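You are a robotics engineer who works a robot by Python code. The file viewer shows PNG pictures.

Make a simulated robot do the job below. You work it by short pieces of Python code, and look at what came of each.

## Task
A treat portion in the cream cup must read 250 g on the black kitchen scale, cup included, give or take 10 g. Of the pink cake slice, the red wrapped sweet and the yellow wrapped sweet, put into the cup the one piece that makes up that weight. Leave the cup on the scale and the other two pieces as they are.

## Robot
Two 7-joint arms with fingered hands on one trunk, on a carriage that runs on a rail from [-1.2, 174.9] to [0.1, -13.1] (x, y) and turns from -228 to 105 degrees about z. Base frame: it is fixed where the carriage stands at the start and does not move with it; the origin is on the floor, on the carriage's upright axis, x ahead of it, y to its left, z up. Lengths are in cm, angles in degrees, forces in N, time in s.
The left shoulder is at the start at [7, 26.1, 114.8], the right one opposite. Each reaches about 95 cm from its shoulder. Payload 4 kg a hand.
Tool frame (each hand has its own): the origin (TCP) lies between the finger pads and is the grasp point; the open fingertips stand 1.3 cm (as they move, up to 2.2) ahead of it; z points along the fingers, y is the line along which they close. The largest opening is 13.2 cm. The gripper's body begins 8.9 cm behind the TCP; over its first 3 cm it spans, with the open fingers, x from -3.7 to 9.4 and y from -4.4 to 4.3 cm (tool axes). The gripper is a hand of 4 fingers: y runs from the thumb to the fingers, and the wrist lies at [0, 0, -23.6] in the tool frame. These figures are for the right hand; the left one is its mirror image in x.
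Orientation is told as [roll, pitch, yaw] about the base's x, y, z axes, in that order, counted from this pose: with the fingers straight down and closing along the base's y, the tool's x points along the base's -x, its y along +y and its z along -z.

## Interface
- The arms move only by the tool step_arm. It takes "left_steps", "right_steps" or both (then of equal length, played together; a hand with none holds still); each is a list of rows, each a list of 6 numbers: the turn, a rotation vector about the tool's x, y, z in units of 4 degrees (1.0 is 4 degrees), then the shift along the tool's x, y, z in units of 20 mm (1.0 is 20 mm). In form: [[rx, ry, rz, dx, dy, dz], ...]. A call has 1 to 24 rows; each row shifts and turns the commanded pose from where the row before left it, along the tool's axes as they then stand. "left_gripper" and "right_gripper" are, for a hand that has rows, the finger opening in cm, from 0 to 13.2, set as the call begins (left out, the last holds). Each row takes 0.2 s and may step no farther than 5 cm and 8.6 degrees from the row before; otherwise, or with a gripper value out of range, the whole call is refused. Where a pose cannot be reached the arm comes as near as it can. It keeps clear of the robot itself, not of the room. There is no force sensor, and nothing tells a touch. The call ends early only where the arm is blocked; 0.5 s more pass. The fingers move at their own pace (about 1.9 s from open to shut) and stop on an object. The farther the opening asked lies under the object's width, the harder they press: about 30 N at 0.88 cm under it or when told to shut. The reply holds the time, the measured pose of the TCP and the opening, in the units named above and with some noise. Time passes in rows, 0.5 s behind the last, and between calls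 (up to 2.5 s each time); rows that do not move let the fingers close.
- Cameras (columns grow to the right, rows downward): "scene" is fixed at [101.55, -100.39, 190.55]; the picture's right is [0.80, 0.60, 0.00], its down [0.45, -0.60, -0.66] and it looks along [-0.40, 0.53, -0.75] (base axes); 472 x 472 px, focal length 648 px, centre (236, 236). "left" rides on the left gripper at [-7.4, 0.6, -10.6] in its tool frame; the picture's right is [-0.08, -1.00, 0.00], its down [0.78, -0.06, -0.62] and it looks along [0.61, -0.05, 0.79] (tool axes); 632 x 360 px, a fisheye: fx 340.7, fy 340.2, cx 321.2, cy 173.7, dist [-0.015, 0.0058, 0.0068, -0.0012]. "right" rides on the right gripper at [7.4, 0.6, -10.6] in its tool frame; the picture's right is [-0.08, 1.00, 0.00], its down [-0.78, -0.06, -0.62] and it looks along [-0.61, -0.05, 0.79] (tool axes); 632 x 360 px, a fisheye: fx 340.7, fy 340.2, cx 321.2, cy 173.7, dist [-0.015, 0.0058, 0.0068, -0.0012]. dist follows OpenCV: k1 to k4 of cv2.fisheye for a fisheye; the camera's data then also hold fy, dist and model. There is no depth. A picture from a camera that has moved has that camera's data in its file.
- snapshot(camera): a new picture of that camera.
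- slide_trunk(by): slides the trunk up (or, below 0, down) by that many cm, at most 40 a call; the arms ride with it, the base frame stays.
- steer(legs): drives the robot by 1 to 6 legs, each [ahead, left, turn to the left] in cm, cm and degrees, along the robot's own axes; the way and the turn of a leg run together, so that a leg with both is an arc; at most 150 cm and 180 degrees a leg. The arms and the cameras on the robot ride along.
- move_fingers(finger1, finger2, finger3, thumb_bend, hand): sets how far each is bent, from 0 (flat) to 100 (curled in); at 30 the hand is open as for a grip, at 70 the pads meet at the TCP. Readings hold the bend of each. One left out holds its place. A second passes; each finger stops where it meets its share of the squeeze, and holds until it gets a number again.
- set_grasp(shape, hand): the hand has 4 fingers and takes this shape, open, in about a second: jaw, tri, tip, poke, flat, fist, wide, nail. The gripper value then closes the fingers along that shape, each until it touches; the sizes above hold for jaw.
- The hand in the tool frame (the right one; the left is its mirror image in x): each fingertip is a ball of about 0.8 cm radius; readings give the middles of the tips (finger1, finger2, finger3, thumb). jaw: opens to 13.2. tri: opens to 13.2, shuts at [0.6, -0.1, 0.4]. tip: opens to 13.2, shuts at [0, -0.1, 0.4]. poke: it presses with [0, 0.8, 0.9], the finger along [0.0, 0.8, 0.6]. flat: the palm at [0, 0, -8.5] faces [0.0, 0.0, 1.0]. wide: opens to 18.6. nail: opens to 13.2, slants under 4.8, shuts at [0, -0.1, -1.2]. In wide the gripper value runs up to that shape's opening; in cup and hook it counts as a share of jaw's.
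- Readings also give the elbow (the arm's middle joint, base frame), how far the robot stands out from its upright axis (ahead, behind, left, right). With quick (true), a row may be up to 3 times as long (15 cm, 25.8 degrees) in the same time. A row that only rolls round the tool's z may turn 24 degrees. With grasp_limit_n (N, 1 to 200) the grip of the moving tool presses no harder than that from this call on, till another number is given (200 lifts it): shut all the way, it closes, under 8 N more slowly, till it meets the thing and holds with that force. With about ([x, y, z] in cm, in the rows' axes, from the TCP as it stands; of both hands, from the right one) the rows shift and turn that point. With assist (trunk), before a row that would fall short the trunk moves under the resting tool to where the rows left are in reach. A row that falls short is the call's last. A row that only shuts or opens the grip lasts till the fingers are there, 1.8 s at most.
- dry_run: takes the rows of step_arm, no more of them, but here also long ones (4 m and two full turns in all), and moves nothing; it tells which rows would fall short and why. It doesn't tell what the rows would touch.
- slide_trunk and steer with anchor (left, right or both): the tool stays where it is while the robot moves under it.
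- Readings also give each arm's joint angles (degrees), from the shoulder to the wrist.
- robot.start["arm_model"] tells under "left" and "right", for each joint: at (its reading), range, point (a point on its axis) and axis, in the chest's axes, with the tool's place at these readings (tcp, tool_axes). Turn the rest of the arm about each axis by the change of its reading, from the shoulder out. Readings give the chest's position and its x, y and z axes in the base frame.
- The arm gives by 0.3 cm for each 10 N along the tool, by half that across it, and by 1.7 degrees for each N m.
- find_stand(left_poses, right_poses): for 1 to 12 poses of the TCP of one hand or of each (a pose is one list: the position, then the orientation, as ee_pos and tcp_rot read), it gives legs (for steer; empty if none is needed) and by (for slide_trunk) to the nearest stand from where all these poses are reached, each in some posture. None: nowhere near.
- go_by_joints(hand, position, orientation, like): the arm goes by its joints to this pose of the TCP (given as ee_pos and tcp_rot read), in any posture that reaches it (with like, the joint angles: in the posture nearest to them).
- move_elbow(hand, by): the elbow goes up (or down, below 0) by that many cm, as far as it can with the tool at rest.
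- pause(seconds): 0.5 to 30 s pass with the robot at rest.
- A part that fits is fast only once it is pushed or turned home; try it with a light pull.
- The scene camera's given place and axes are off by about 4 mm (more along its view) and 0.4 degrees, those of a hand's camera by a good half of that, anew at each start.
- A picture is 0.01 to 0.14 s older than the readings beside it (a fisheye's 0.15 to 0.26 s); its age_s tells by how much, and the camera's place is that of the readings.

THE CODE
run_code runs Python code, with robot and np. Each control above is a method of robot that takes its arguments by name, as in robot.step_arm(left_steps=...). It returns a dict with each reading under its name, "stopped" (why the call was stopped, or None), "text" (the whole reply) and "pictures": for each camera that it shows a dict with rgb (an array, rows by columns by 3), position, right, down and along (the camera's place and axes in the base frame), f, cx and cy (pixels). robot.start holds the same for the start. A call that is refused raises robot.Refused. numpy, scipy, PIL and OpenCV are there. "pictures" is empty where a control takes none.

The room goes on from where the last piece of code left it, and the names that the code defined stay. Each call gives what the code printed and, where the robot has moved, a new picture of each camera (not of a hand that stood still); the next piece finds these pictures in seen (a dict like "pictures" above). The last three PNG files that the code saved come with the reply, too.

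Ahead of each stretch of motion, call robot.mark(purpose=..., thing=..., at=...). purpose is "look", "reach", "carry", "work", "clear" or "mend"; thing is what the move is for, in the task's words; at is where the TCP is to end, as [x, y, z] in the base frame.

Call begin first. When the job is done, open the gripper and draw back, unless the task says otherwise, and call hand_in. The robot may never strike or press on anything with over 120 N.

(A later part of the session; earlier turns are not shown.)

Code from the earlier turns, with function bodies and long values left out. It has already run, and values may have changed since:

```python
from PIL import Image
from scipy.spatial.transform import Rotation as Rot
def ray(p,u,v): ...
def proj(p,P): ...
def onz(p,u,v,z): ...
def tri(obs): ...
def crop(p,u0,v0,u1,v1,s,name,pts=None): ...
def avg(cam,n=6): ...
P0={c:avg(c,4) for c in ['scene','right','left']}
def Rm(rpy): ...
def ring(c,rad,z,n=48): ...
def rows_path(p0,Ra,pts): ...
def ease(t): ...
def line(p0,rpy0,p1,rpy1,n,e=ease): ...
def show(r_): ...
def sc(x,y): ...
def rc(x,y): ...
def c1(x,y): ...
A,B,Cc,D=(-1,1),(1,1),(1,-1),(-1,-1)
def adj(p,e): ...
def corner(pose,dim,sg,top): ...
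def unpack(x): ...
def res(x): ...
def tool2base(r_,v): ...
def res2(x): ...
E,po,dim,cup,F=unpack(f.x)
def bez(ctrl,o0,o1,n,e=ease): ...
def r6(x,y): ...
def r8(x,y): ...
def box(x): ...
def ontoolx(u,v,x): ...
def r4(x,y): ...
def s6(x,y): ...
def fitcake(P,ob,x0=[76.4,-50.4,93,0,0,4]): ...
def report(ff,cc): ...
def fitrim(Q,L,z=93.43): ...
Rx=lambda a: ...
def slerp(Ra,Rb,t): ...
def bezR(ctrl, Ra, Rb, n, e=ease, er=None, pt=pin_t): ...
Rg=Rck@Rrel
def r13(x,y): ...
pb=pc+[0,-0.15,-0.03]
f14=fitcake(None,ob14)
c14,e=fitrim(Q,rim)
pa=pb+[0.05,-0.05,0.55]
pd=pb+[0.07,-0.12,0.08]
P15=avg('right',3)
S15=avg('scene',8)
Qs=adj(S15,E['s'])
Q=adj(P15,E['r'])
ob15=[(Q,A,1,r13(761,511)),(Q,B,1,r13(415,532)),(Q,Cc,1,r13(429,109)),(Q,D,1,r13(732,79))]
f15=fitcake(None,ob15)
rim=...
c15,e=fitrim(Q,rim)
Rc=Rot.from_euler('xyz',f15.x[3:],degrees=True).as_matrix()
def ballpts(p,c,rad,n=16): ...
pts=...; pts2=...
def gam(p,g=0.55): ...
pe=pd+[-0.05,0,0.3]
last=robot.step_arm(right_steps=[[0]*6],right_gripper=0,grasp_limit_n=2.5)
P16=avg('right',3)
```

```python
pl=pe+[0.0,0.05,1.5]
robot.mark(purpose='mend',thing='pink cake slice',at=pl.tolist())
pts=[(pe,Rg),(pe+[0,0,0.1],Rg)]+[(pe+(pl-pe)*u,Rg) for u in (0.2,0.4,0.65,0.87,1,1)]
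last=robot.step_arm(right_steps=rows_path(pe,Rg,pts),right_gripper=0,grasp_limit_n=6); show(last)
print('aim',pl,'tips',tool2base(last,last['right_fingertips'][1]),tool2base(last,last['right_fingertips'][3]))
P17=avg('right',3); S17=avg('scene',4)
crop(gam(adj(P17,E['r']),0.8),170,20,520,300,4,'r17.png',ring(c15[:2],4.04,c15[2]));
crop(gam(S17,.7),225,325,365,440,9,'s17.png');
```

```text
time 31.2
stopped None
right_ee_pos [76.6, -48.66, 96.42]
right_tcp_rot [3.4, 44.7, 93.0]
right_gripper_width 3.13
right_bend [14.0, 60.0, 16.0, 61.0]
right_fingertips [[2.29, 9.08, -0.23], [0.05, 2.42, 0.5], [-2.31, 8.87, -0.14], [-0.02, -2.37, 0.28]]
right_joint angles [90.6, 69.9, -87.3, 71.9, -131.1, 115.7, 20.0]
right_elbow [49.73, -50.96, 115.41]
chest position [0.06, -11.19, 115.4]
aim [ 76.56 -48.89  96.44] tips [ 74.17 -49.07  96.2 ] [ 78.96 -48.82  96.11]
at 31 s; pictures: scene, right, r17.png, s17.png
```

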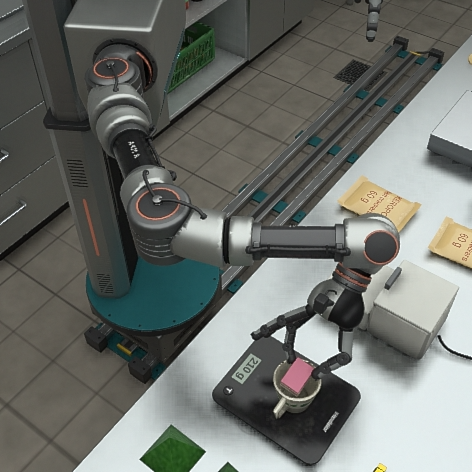

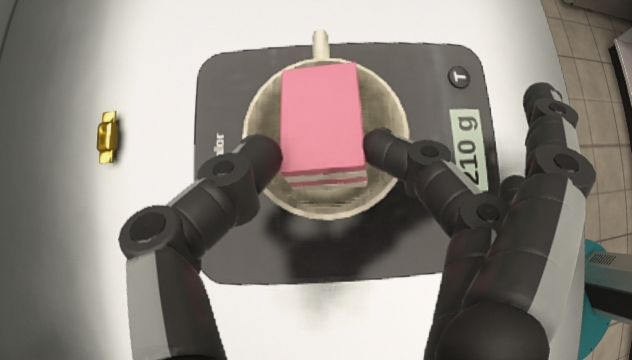

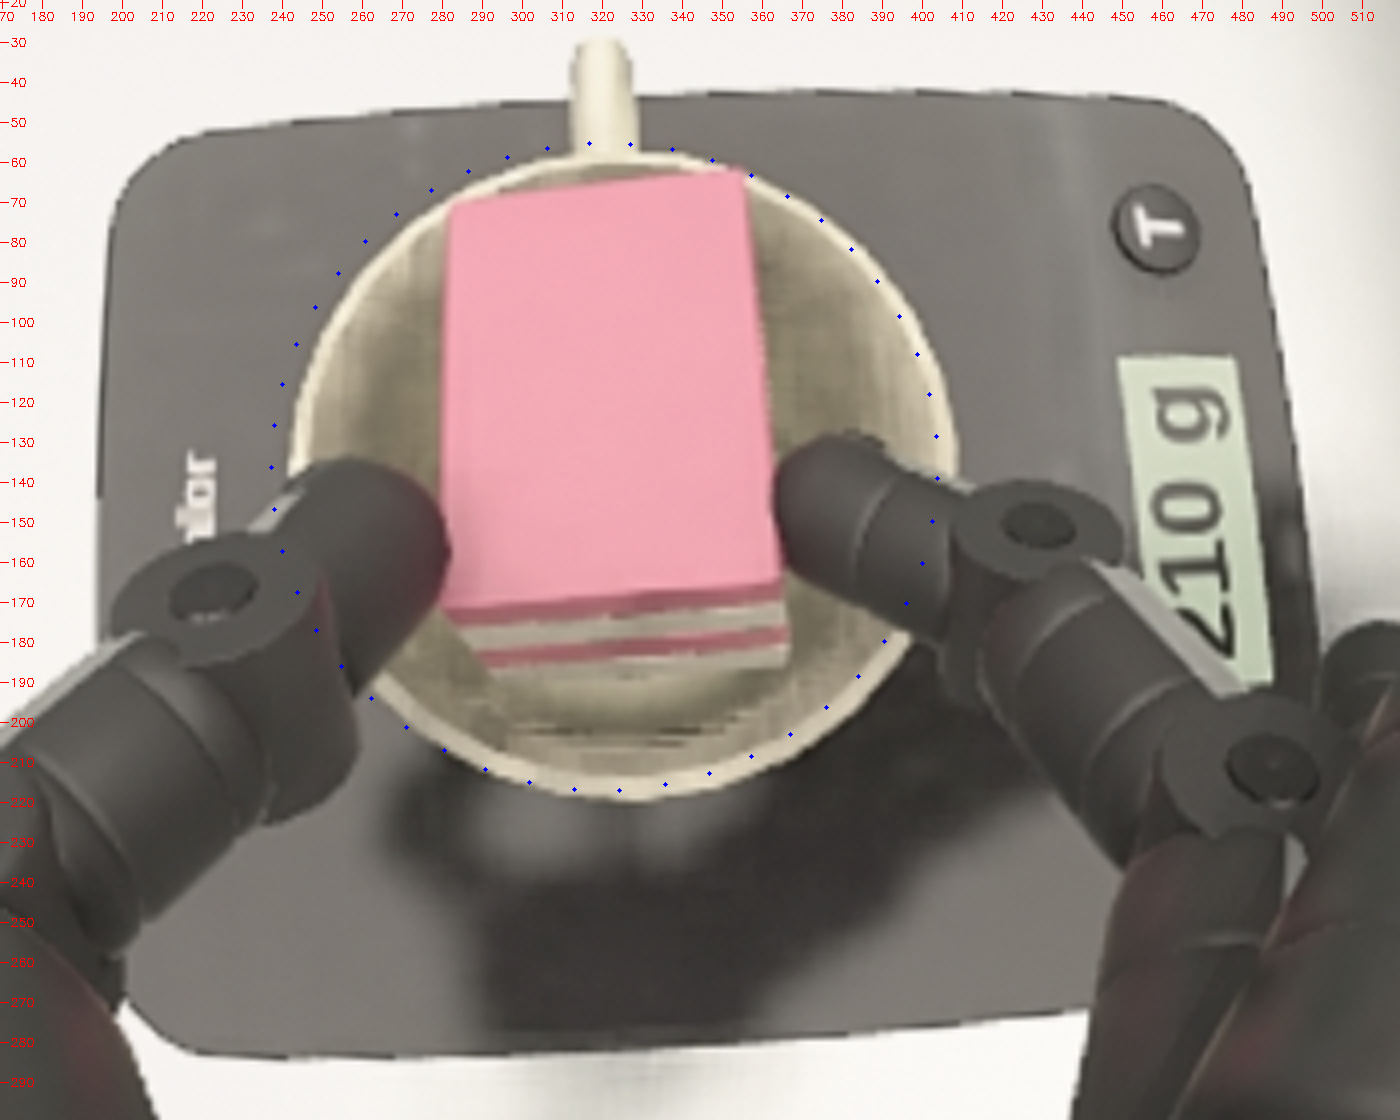

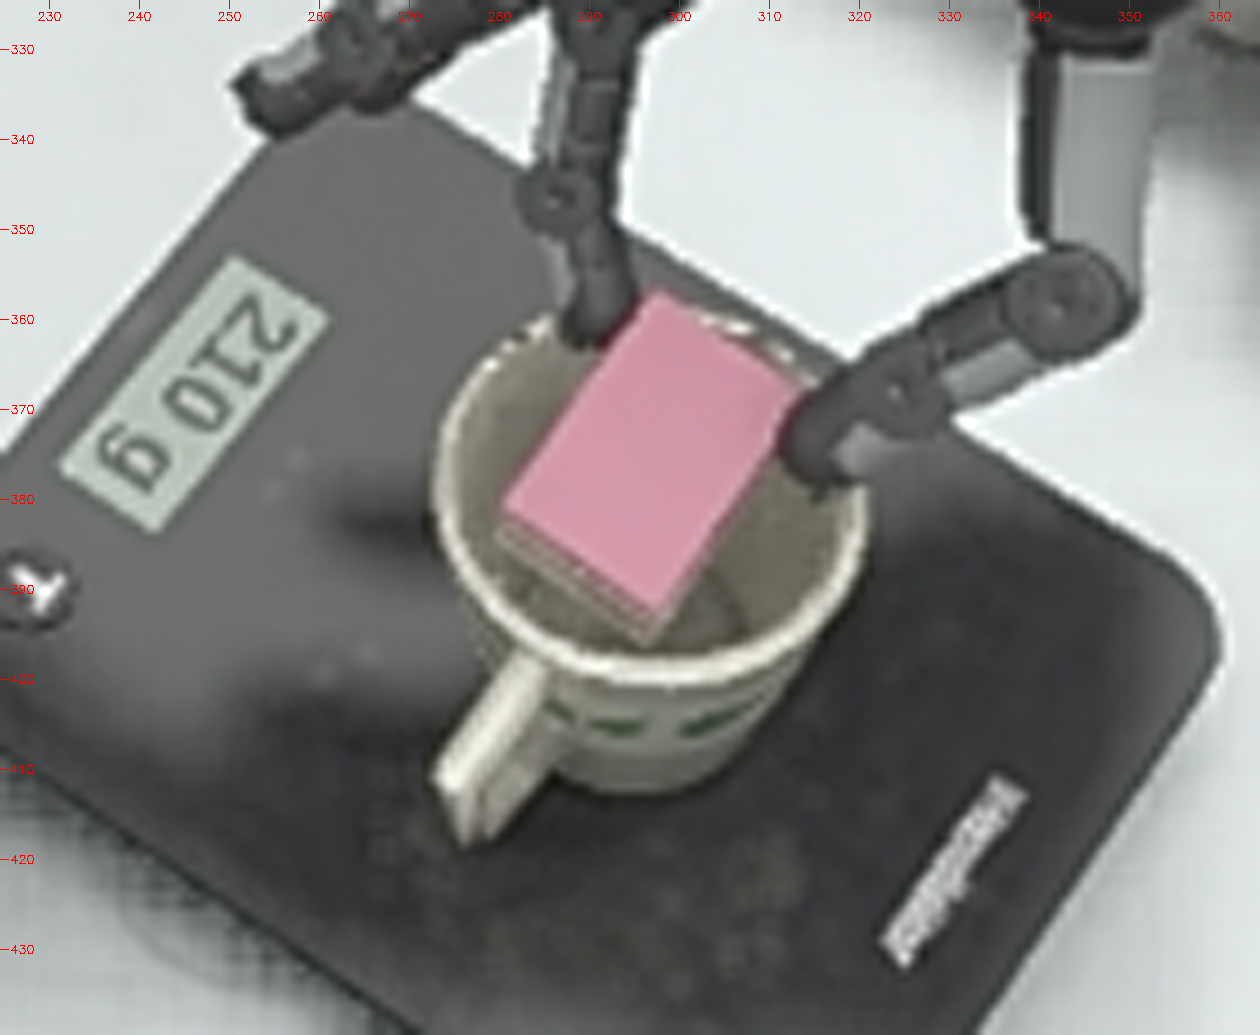

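```python
def r17(x,y): return (170+x/4-.5,20+y/4-.5)
Q=adj(P17,E['r'])
ob=[(Q,A,1,r17(781,578)),(Q,B,1,r17(438,609)),(Q,Cc,1,r17(449,204)),(Q,D,1,r17(742,167)),(Q,A,0,r17(791,658)),(Q,B,0,r17(500,686))]
f17=fitcake(None,ob)
rim=[r17(*xy) for xy in [(290,465),(305,370),(360,270),(440,198),(600,148),(780,183),(870,250),(930,335),(959,450),(630,802),(500,778),(410,725),(770,762),(860,695)]]
c17,e=fitrim(Q,rim); print('rim',c17,e); report(f17,c17[:2])
Rc=Rot.from_euler('xyz',f17.x[3:],degrees=True).as_matrix()
for i in (1,3):
    X=tool2base(last,last['right_fingertips'][i]); print('tip in cake frame',Rc.T@(X-f17.x[:3]))
Ra=Rm(last['right_tcp_rot']); p0=np.array(last['right_ee_pos'])
ct=Ra.T@(f17.x[:3]-p0); Rct=Ra.T@Rc
Lw=Rc[:,1]; ax=np.cross(Lw,[0,0,1]); ang=np.arccos(Lw[2]); Rturn=Rot.from_rotvec(ax/np.linalg.norm(ax)*ang).as_matrix()
Rf=Rturn@Ra; print('turn',np.degrees(ang),ax,'final tool axes',Rf.T)
cf=np.array([76.35,-50.35,95.0])
path=bezR([f17.x[:3],f17.x[:3]+[0,0,1.5],cf+[0,0,1.0],cf],Ra,Rf,16,pt=ct)
def wall(z): return np.interp(z,[87.3,88.5,90,91.3,91.9,92.5,93.5],[2.15,2.4,2.7,2.9,2.97,3.05,3.45])
def clear(p,R):
    m=9
    for sx in(-1,1):
        for a in np.linspace(-1,1,9):
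            for b in np.linspace(-1,1,5):
                X=p+R@(ct+Rct@np.array([sx*dim[0]/2,a*dim[1]/2,b*dim[2]/2]))
                if X[2]<93.7: m=min(m,wall(X[2])-np.hypot(*(X[:2]-cf[:2])))
    return m
print([round(clear(p,R),2) for p,R in path]); print(np.array([p for p,R in path])[[0,5,10,15]])
rows=rows_path(p0,Ra,path); print(np.abs(rows).max(0))
print(robot.dry_run(right_steps=rows+rows_path(*path[-1],[(path[-1][0]-[0,0,2.5],Rf)]))['text'])
```

```text
rim [ 76.25 -50.33  93.68] 0.07083403687792522
cake [ 76.3  -50.44  94.46  13.61   7.79   1.37] res 1.3489458304372306
A [(np.float64(93.95), np.float64(3.13)), (np.float64(96.58), np.float64(2.39))]
B [(np.float64(93.5), np.float64(3.08)), (np.float64(96.13), np.float64(2.79))]
C [(np.float64(92.34), np.float64(2.63)), (np.float64(94.97), np.float64(3.37))]
D [(np.float64(92.79), np.float64(2.88)), (np.float64(95.42), np.float64(3.22))]
tip in cake frame [-2.31  1.72  1.07]
tip in cake frame [2.45 1.98 1.57]
turn 76.51996969446033 [ 0.97 -0.01  0.  ] final tool axes [[ 0.04 -0.85 -0.53]
 [-1.   -0.04 -0.01]
 [-0.01  0.53 -0.85]]
[np.float64(0.26), np.float64(0.34), np.float64(0.45), np.float64(0.61), np.float64(0.78), np.float64(0.95), np.float64(1.12), np.float64(1.27), np.float64(1.2), np.float64(1.19), np.float64(0.74), np.float64(0.83), np.float64(0.86), np.float64(0.88), np.float64(0.9), np.float64(0.9)]
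[[ 76.6  -48.69  96.5 ]
 [ 76.6  -49.6   97.98]
 [ 76.62 -51.12  98.06]
 [ 76.62 -51.84  97.19]]
[0.08 1.78 0.03 0.19 0.01 0.08]
every row is in reach
right fingertips at the last pose, as now bent (base frame): [[67.6, -54.4, 93.7], [74.2, -51.7, 94.3], [67.7, -50.4, 96.0], [79.0, -51.7, 94.5]]
at 31 s; pictures: scene
```

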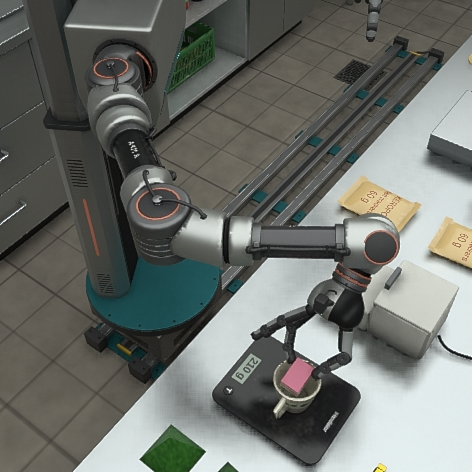

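```python
cf=np.array([76.35,-50.27,94.2])
def trap(u,a=0.2):
    v=1/(1-a)
    return v*u*u/(2*a) if u<a else (1-v*(1-u)**2/(2*a) if u>1-a else v*(u-a/2))
path=bezR([f17.x[:3],f17.x[:3]+[0,0,1.2],cf+[0,0,1.9],cf],Ra,Rf,13,e=trap,pt=ct)
print([float(round(clear(p,R),2)) for p,R in path])
rows=rows_path(p0,Ra,path); print(np.abs(rows).max(0))
assert min(clear(p,R) for p,R in path)>0.2
robot.mark(purpose='carry',thing='pink cake slice',at=path[-1][0].tolist())
last=robot.step_arm(right_steps=rows); show(last)
print('aim',path[-1][0],'tips',tool2base(last,last['right_fingertips'][1]),tool2base(last,last['right_fingertips'][3]))
P18=avg('right',3); S18=avg('scene',4)
crop(gam(adj(P18,E['r']),0.8),170,0,520,280,4,'r18.png',ring(cf[:2],4.04,93.45));
crop(gam(S18,.7),225,325,365,440,9,'s18.png');
```

```text
[0.21, 0.33, 0.53, 0.75, 0.95, 1.11, 0.92, 0.92, 0.64, 0.64, 0.68, 0.77, 0.8]
[0.08 1.84 0.03 0.24 0.01 0.19]
time 34.3
stopped None
right_ee_pos [76.61, -52.01, 96.45]
right_tcp_rot [-0.9, -31.5, 92.7]
right_gripper_width 3.14
right_bend [14.0, 60.0, 15.0, 61.0]
right_fingertips [[2.29, 9.08, -0.23], [0.05, 2.42, 0.5], [-2.33, 8.93, -0.28], [-0.02, -2.37, 0.28]]
right_joint angles [73.7, 82.9, -74.4, 37.4, -60.4, 96.8, -16.6]
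right_elbow [44.37, -58.2, 114.61]
chest position [0.05, -11.1, 115.8]
aim [ 76.62 -51.76  96.39] tips [ 74.19 -51.89  95.97] [ 78.97 -51.75  96.25]
at 34 s; pictures: scene, right, r18.png, s18.png
```

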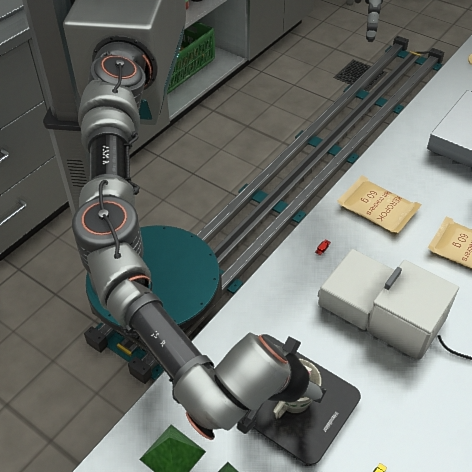

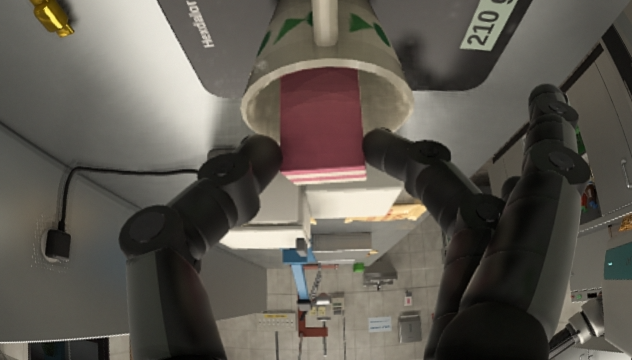

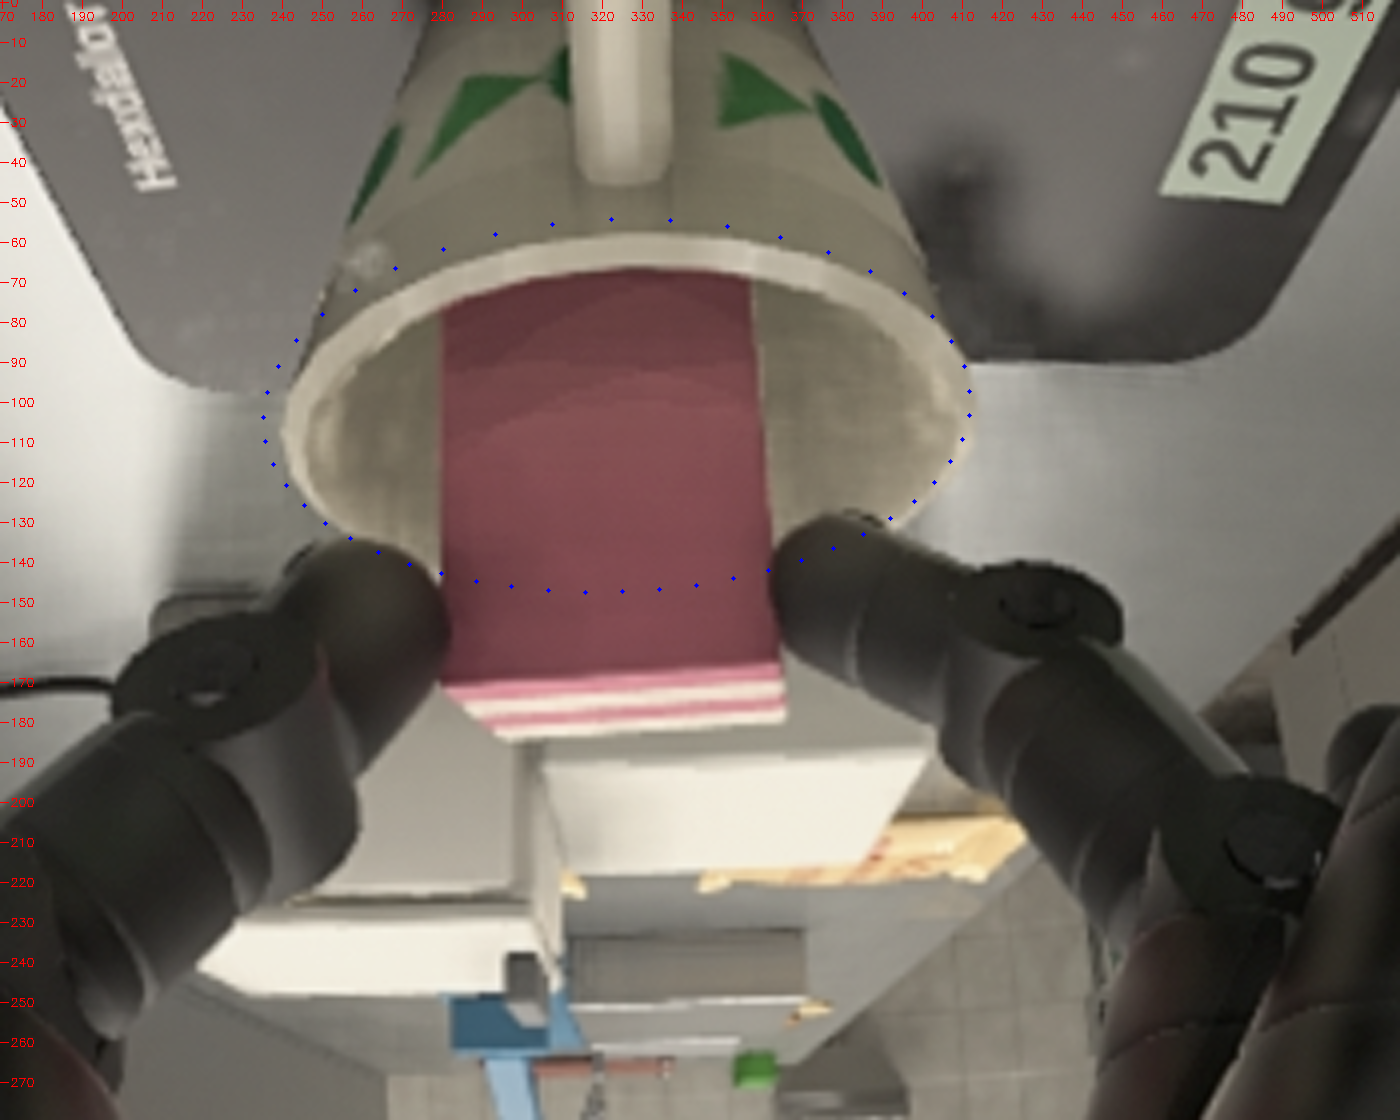

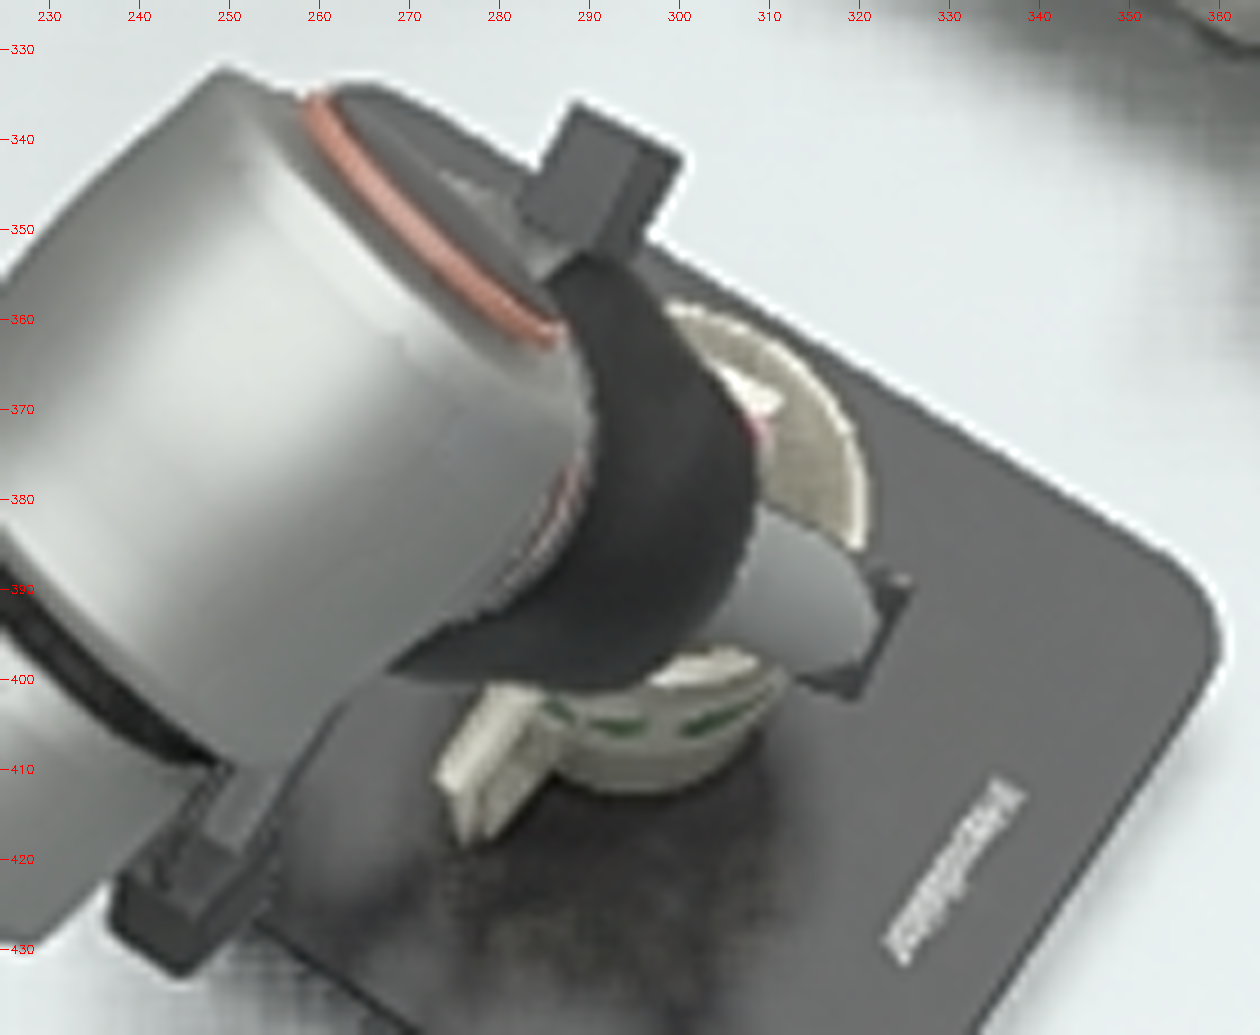

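```python
Q=adj(P18,E['r'])
rim=[r4(*xy) for xy in [(281,425),(300,365),(370,300),(480,253),(630,232),(780,250),(890,298),(955,355),(975,410),(950,475),(900,525),(300,485),(345,530)]]
c18,e=fitrim(Q,rim); print('rim',c18,e)
p0=np.array(last['right_ee_pos']);Ra=Rm(last['right_tcp_rot'])
cen=p0+Ra@ct; print('slice centre',cen,'long axis',(Ra@Rct)[:,1])
d=np.r_[np.clip(c18[:2]-cen[:2],-0.35,0.35),-1.1]; print(d)
robot.mark(purpose='carry',thing='pink cake slice',at=(p0+d).tolist())
last=robot.step_arm(right_steps=rows_path(p0,Ra,[(p0+d*ease(i/4),Ra) for i in range(1,5)])); print(last['right_ee_pos'],last['right_gripper_width'])
robot.mark(purpose='clear',thing='pink cake slice',at=(p0+d).tolist())
last=robot.step_arm(right_steps=[[0]*6]*3,right_gripper=4.6); show(last)
P19=avg('right',3)
crop(gam(adj(P19,E['r']),0.8),170,0,520,280,4,'r19.png');
```

```text
rim [ 76.23 -49.99  93.39] 0.07642099312399075
slice centre [ 76.35 -50.53  94.25] long axis [-0.  0.  1.]
[-0.12  0.35 -1.1 ]
[76.58, -51.55, 95.23] 3.14
time 36.9
stopped None
right_ee_pos [76.58, -51.57, 95.27]
right_tcp_rot [-0.5, -31.8, 92.4]
right_gripper_width 4.43
right_bend [2.0, 56.0, 2.0, 56.0]
right_fingertips [[2.28, 10.17, -1.12], [0.03, 3.08, 0.54], [-2.33, 10.24, -1.2], [-0.03, -3.15, 0.39]]
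right_joint angles [71.4, 83.3, -74.9, 38.8, -58.1, 95.1, -16.4]
right_elbow [44.17, -58.03, 114.44]
chest position [0.07, -11.09, 115.8]
at 37 s; pictures: scene, right, r19.png
```

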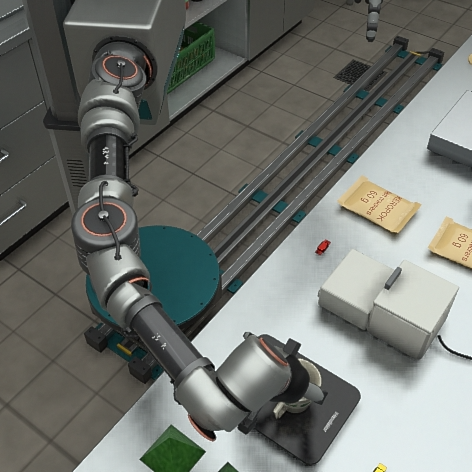

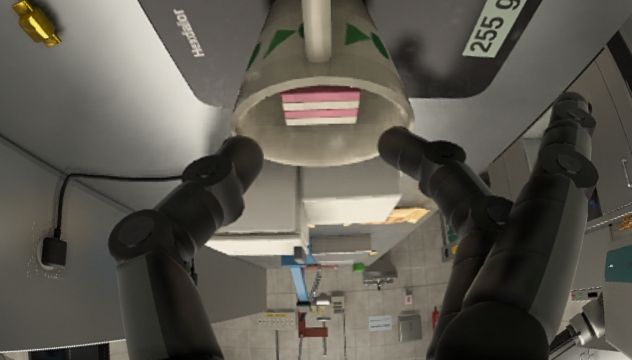

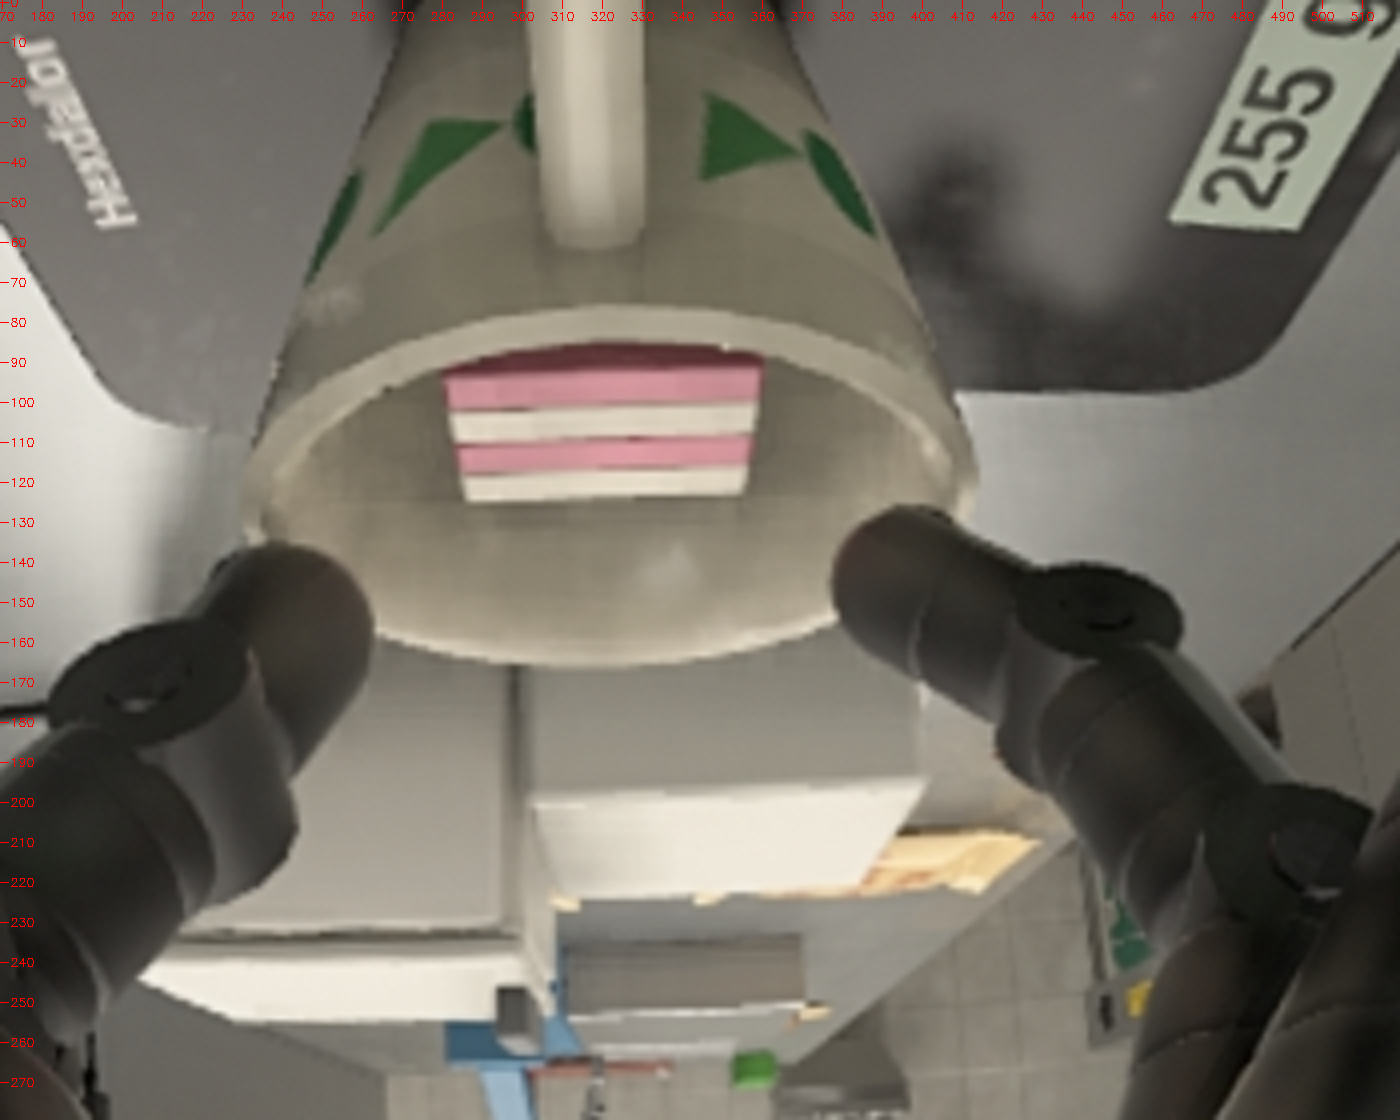

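```python
p0=np.array(last['right_ee_pos']);Ra=Rm(last['right_tcp_rot'])
pe_=np.array([58,-46,110.]); Re=Rm([0,0,92])
path=bezR([p0,p0+[0,-1,8],p0+[-8,1,14],pe_],Ra,Re,12,pt=np.zeros(3))
rows=rows_path(p0,Ra,path); print(robot.dry_run(right_steps=rows)['text'])
robot.mark(purpose='clear',thing='cream cup',at=pe_.tolist())
last=robot.step_arm(right_steps=rows,right_gripper=13.2); show(last)
last=robot.pause(seconds=1.0)
S20=avg('scene',4); P20=avg('right',3)
a=crop(P0['scene'],130,170,472,472,3,None); b=crop(S20,130,170,472,472,3,None)
Image.fromarray(np.hstack([a,b])).save('cmp.png')
crop(S20,205,325,370,472,6,'s20.png');
```

```text
every row is in reach
right fingertips at the last pose, as now bent (base frame): [[47.8, -48.5, 111.3], [54.8, -46.0, 109.4], [47.6, -43.9, 111.2], [61.1, -45.7, 109.6]]
time 39.7
stopped None
right_ee_pos [57.81, -46.15, 110.07]
right_tcp_rot [-0.1, 0.5, 91.8]
right_gripper_width 13.08
right_bend [1.0, 30.0, 2.0, 30.0]
right_fingertips [[2.29, 10.29, -1.26], [0.05, 7.42, 0.46], [-2.33, 10.24, -1.2], [0.01, -7.55, 0.44]]
right_joint angles [78.1, 101.2, -51.9, 100.0, -83.1, 115.7, 29.5]
right_elbow [34.24, -64.5, 119.03]
chest position [0.1, -11.1, 116.27]
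at 41 s; pictures: scene, right, s20.png
```

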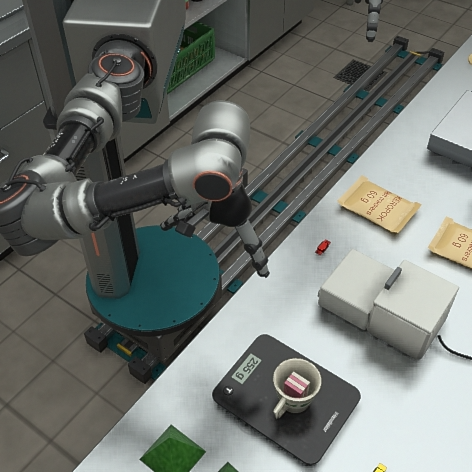

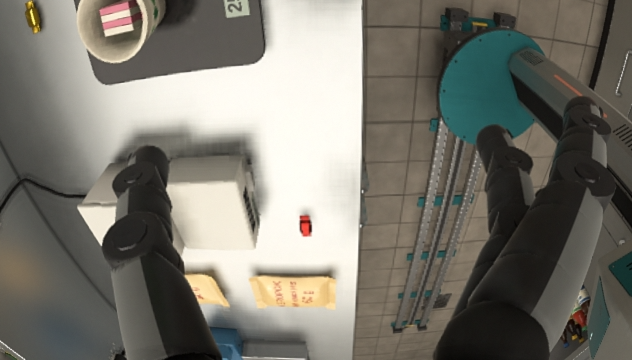

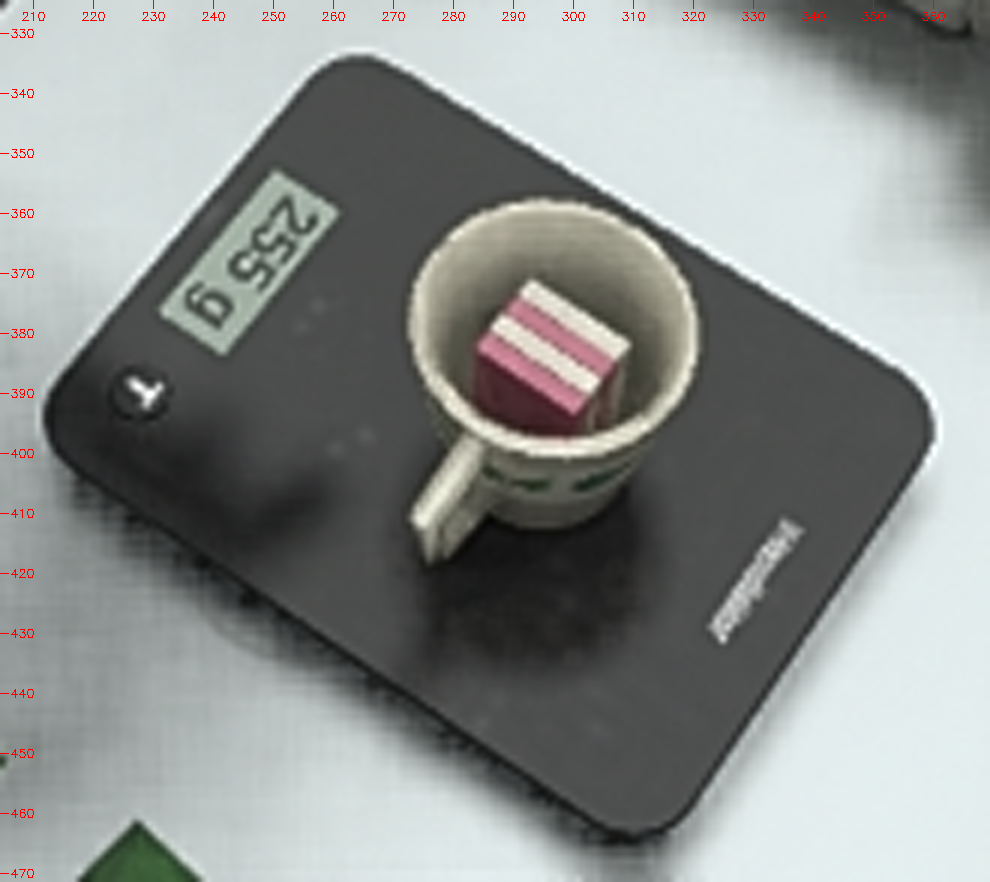

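Request:
hand_in()

```text
Handed in.
```

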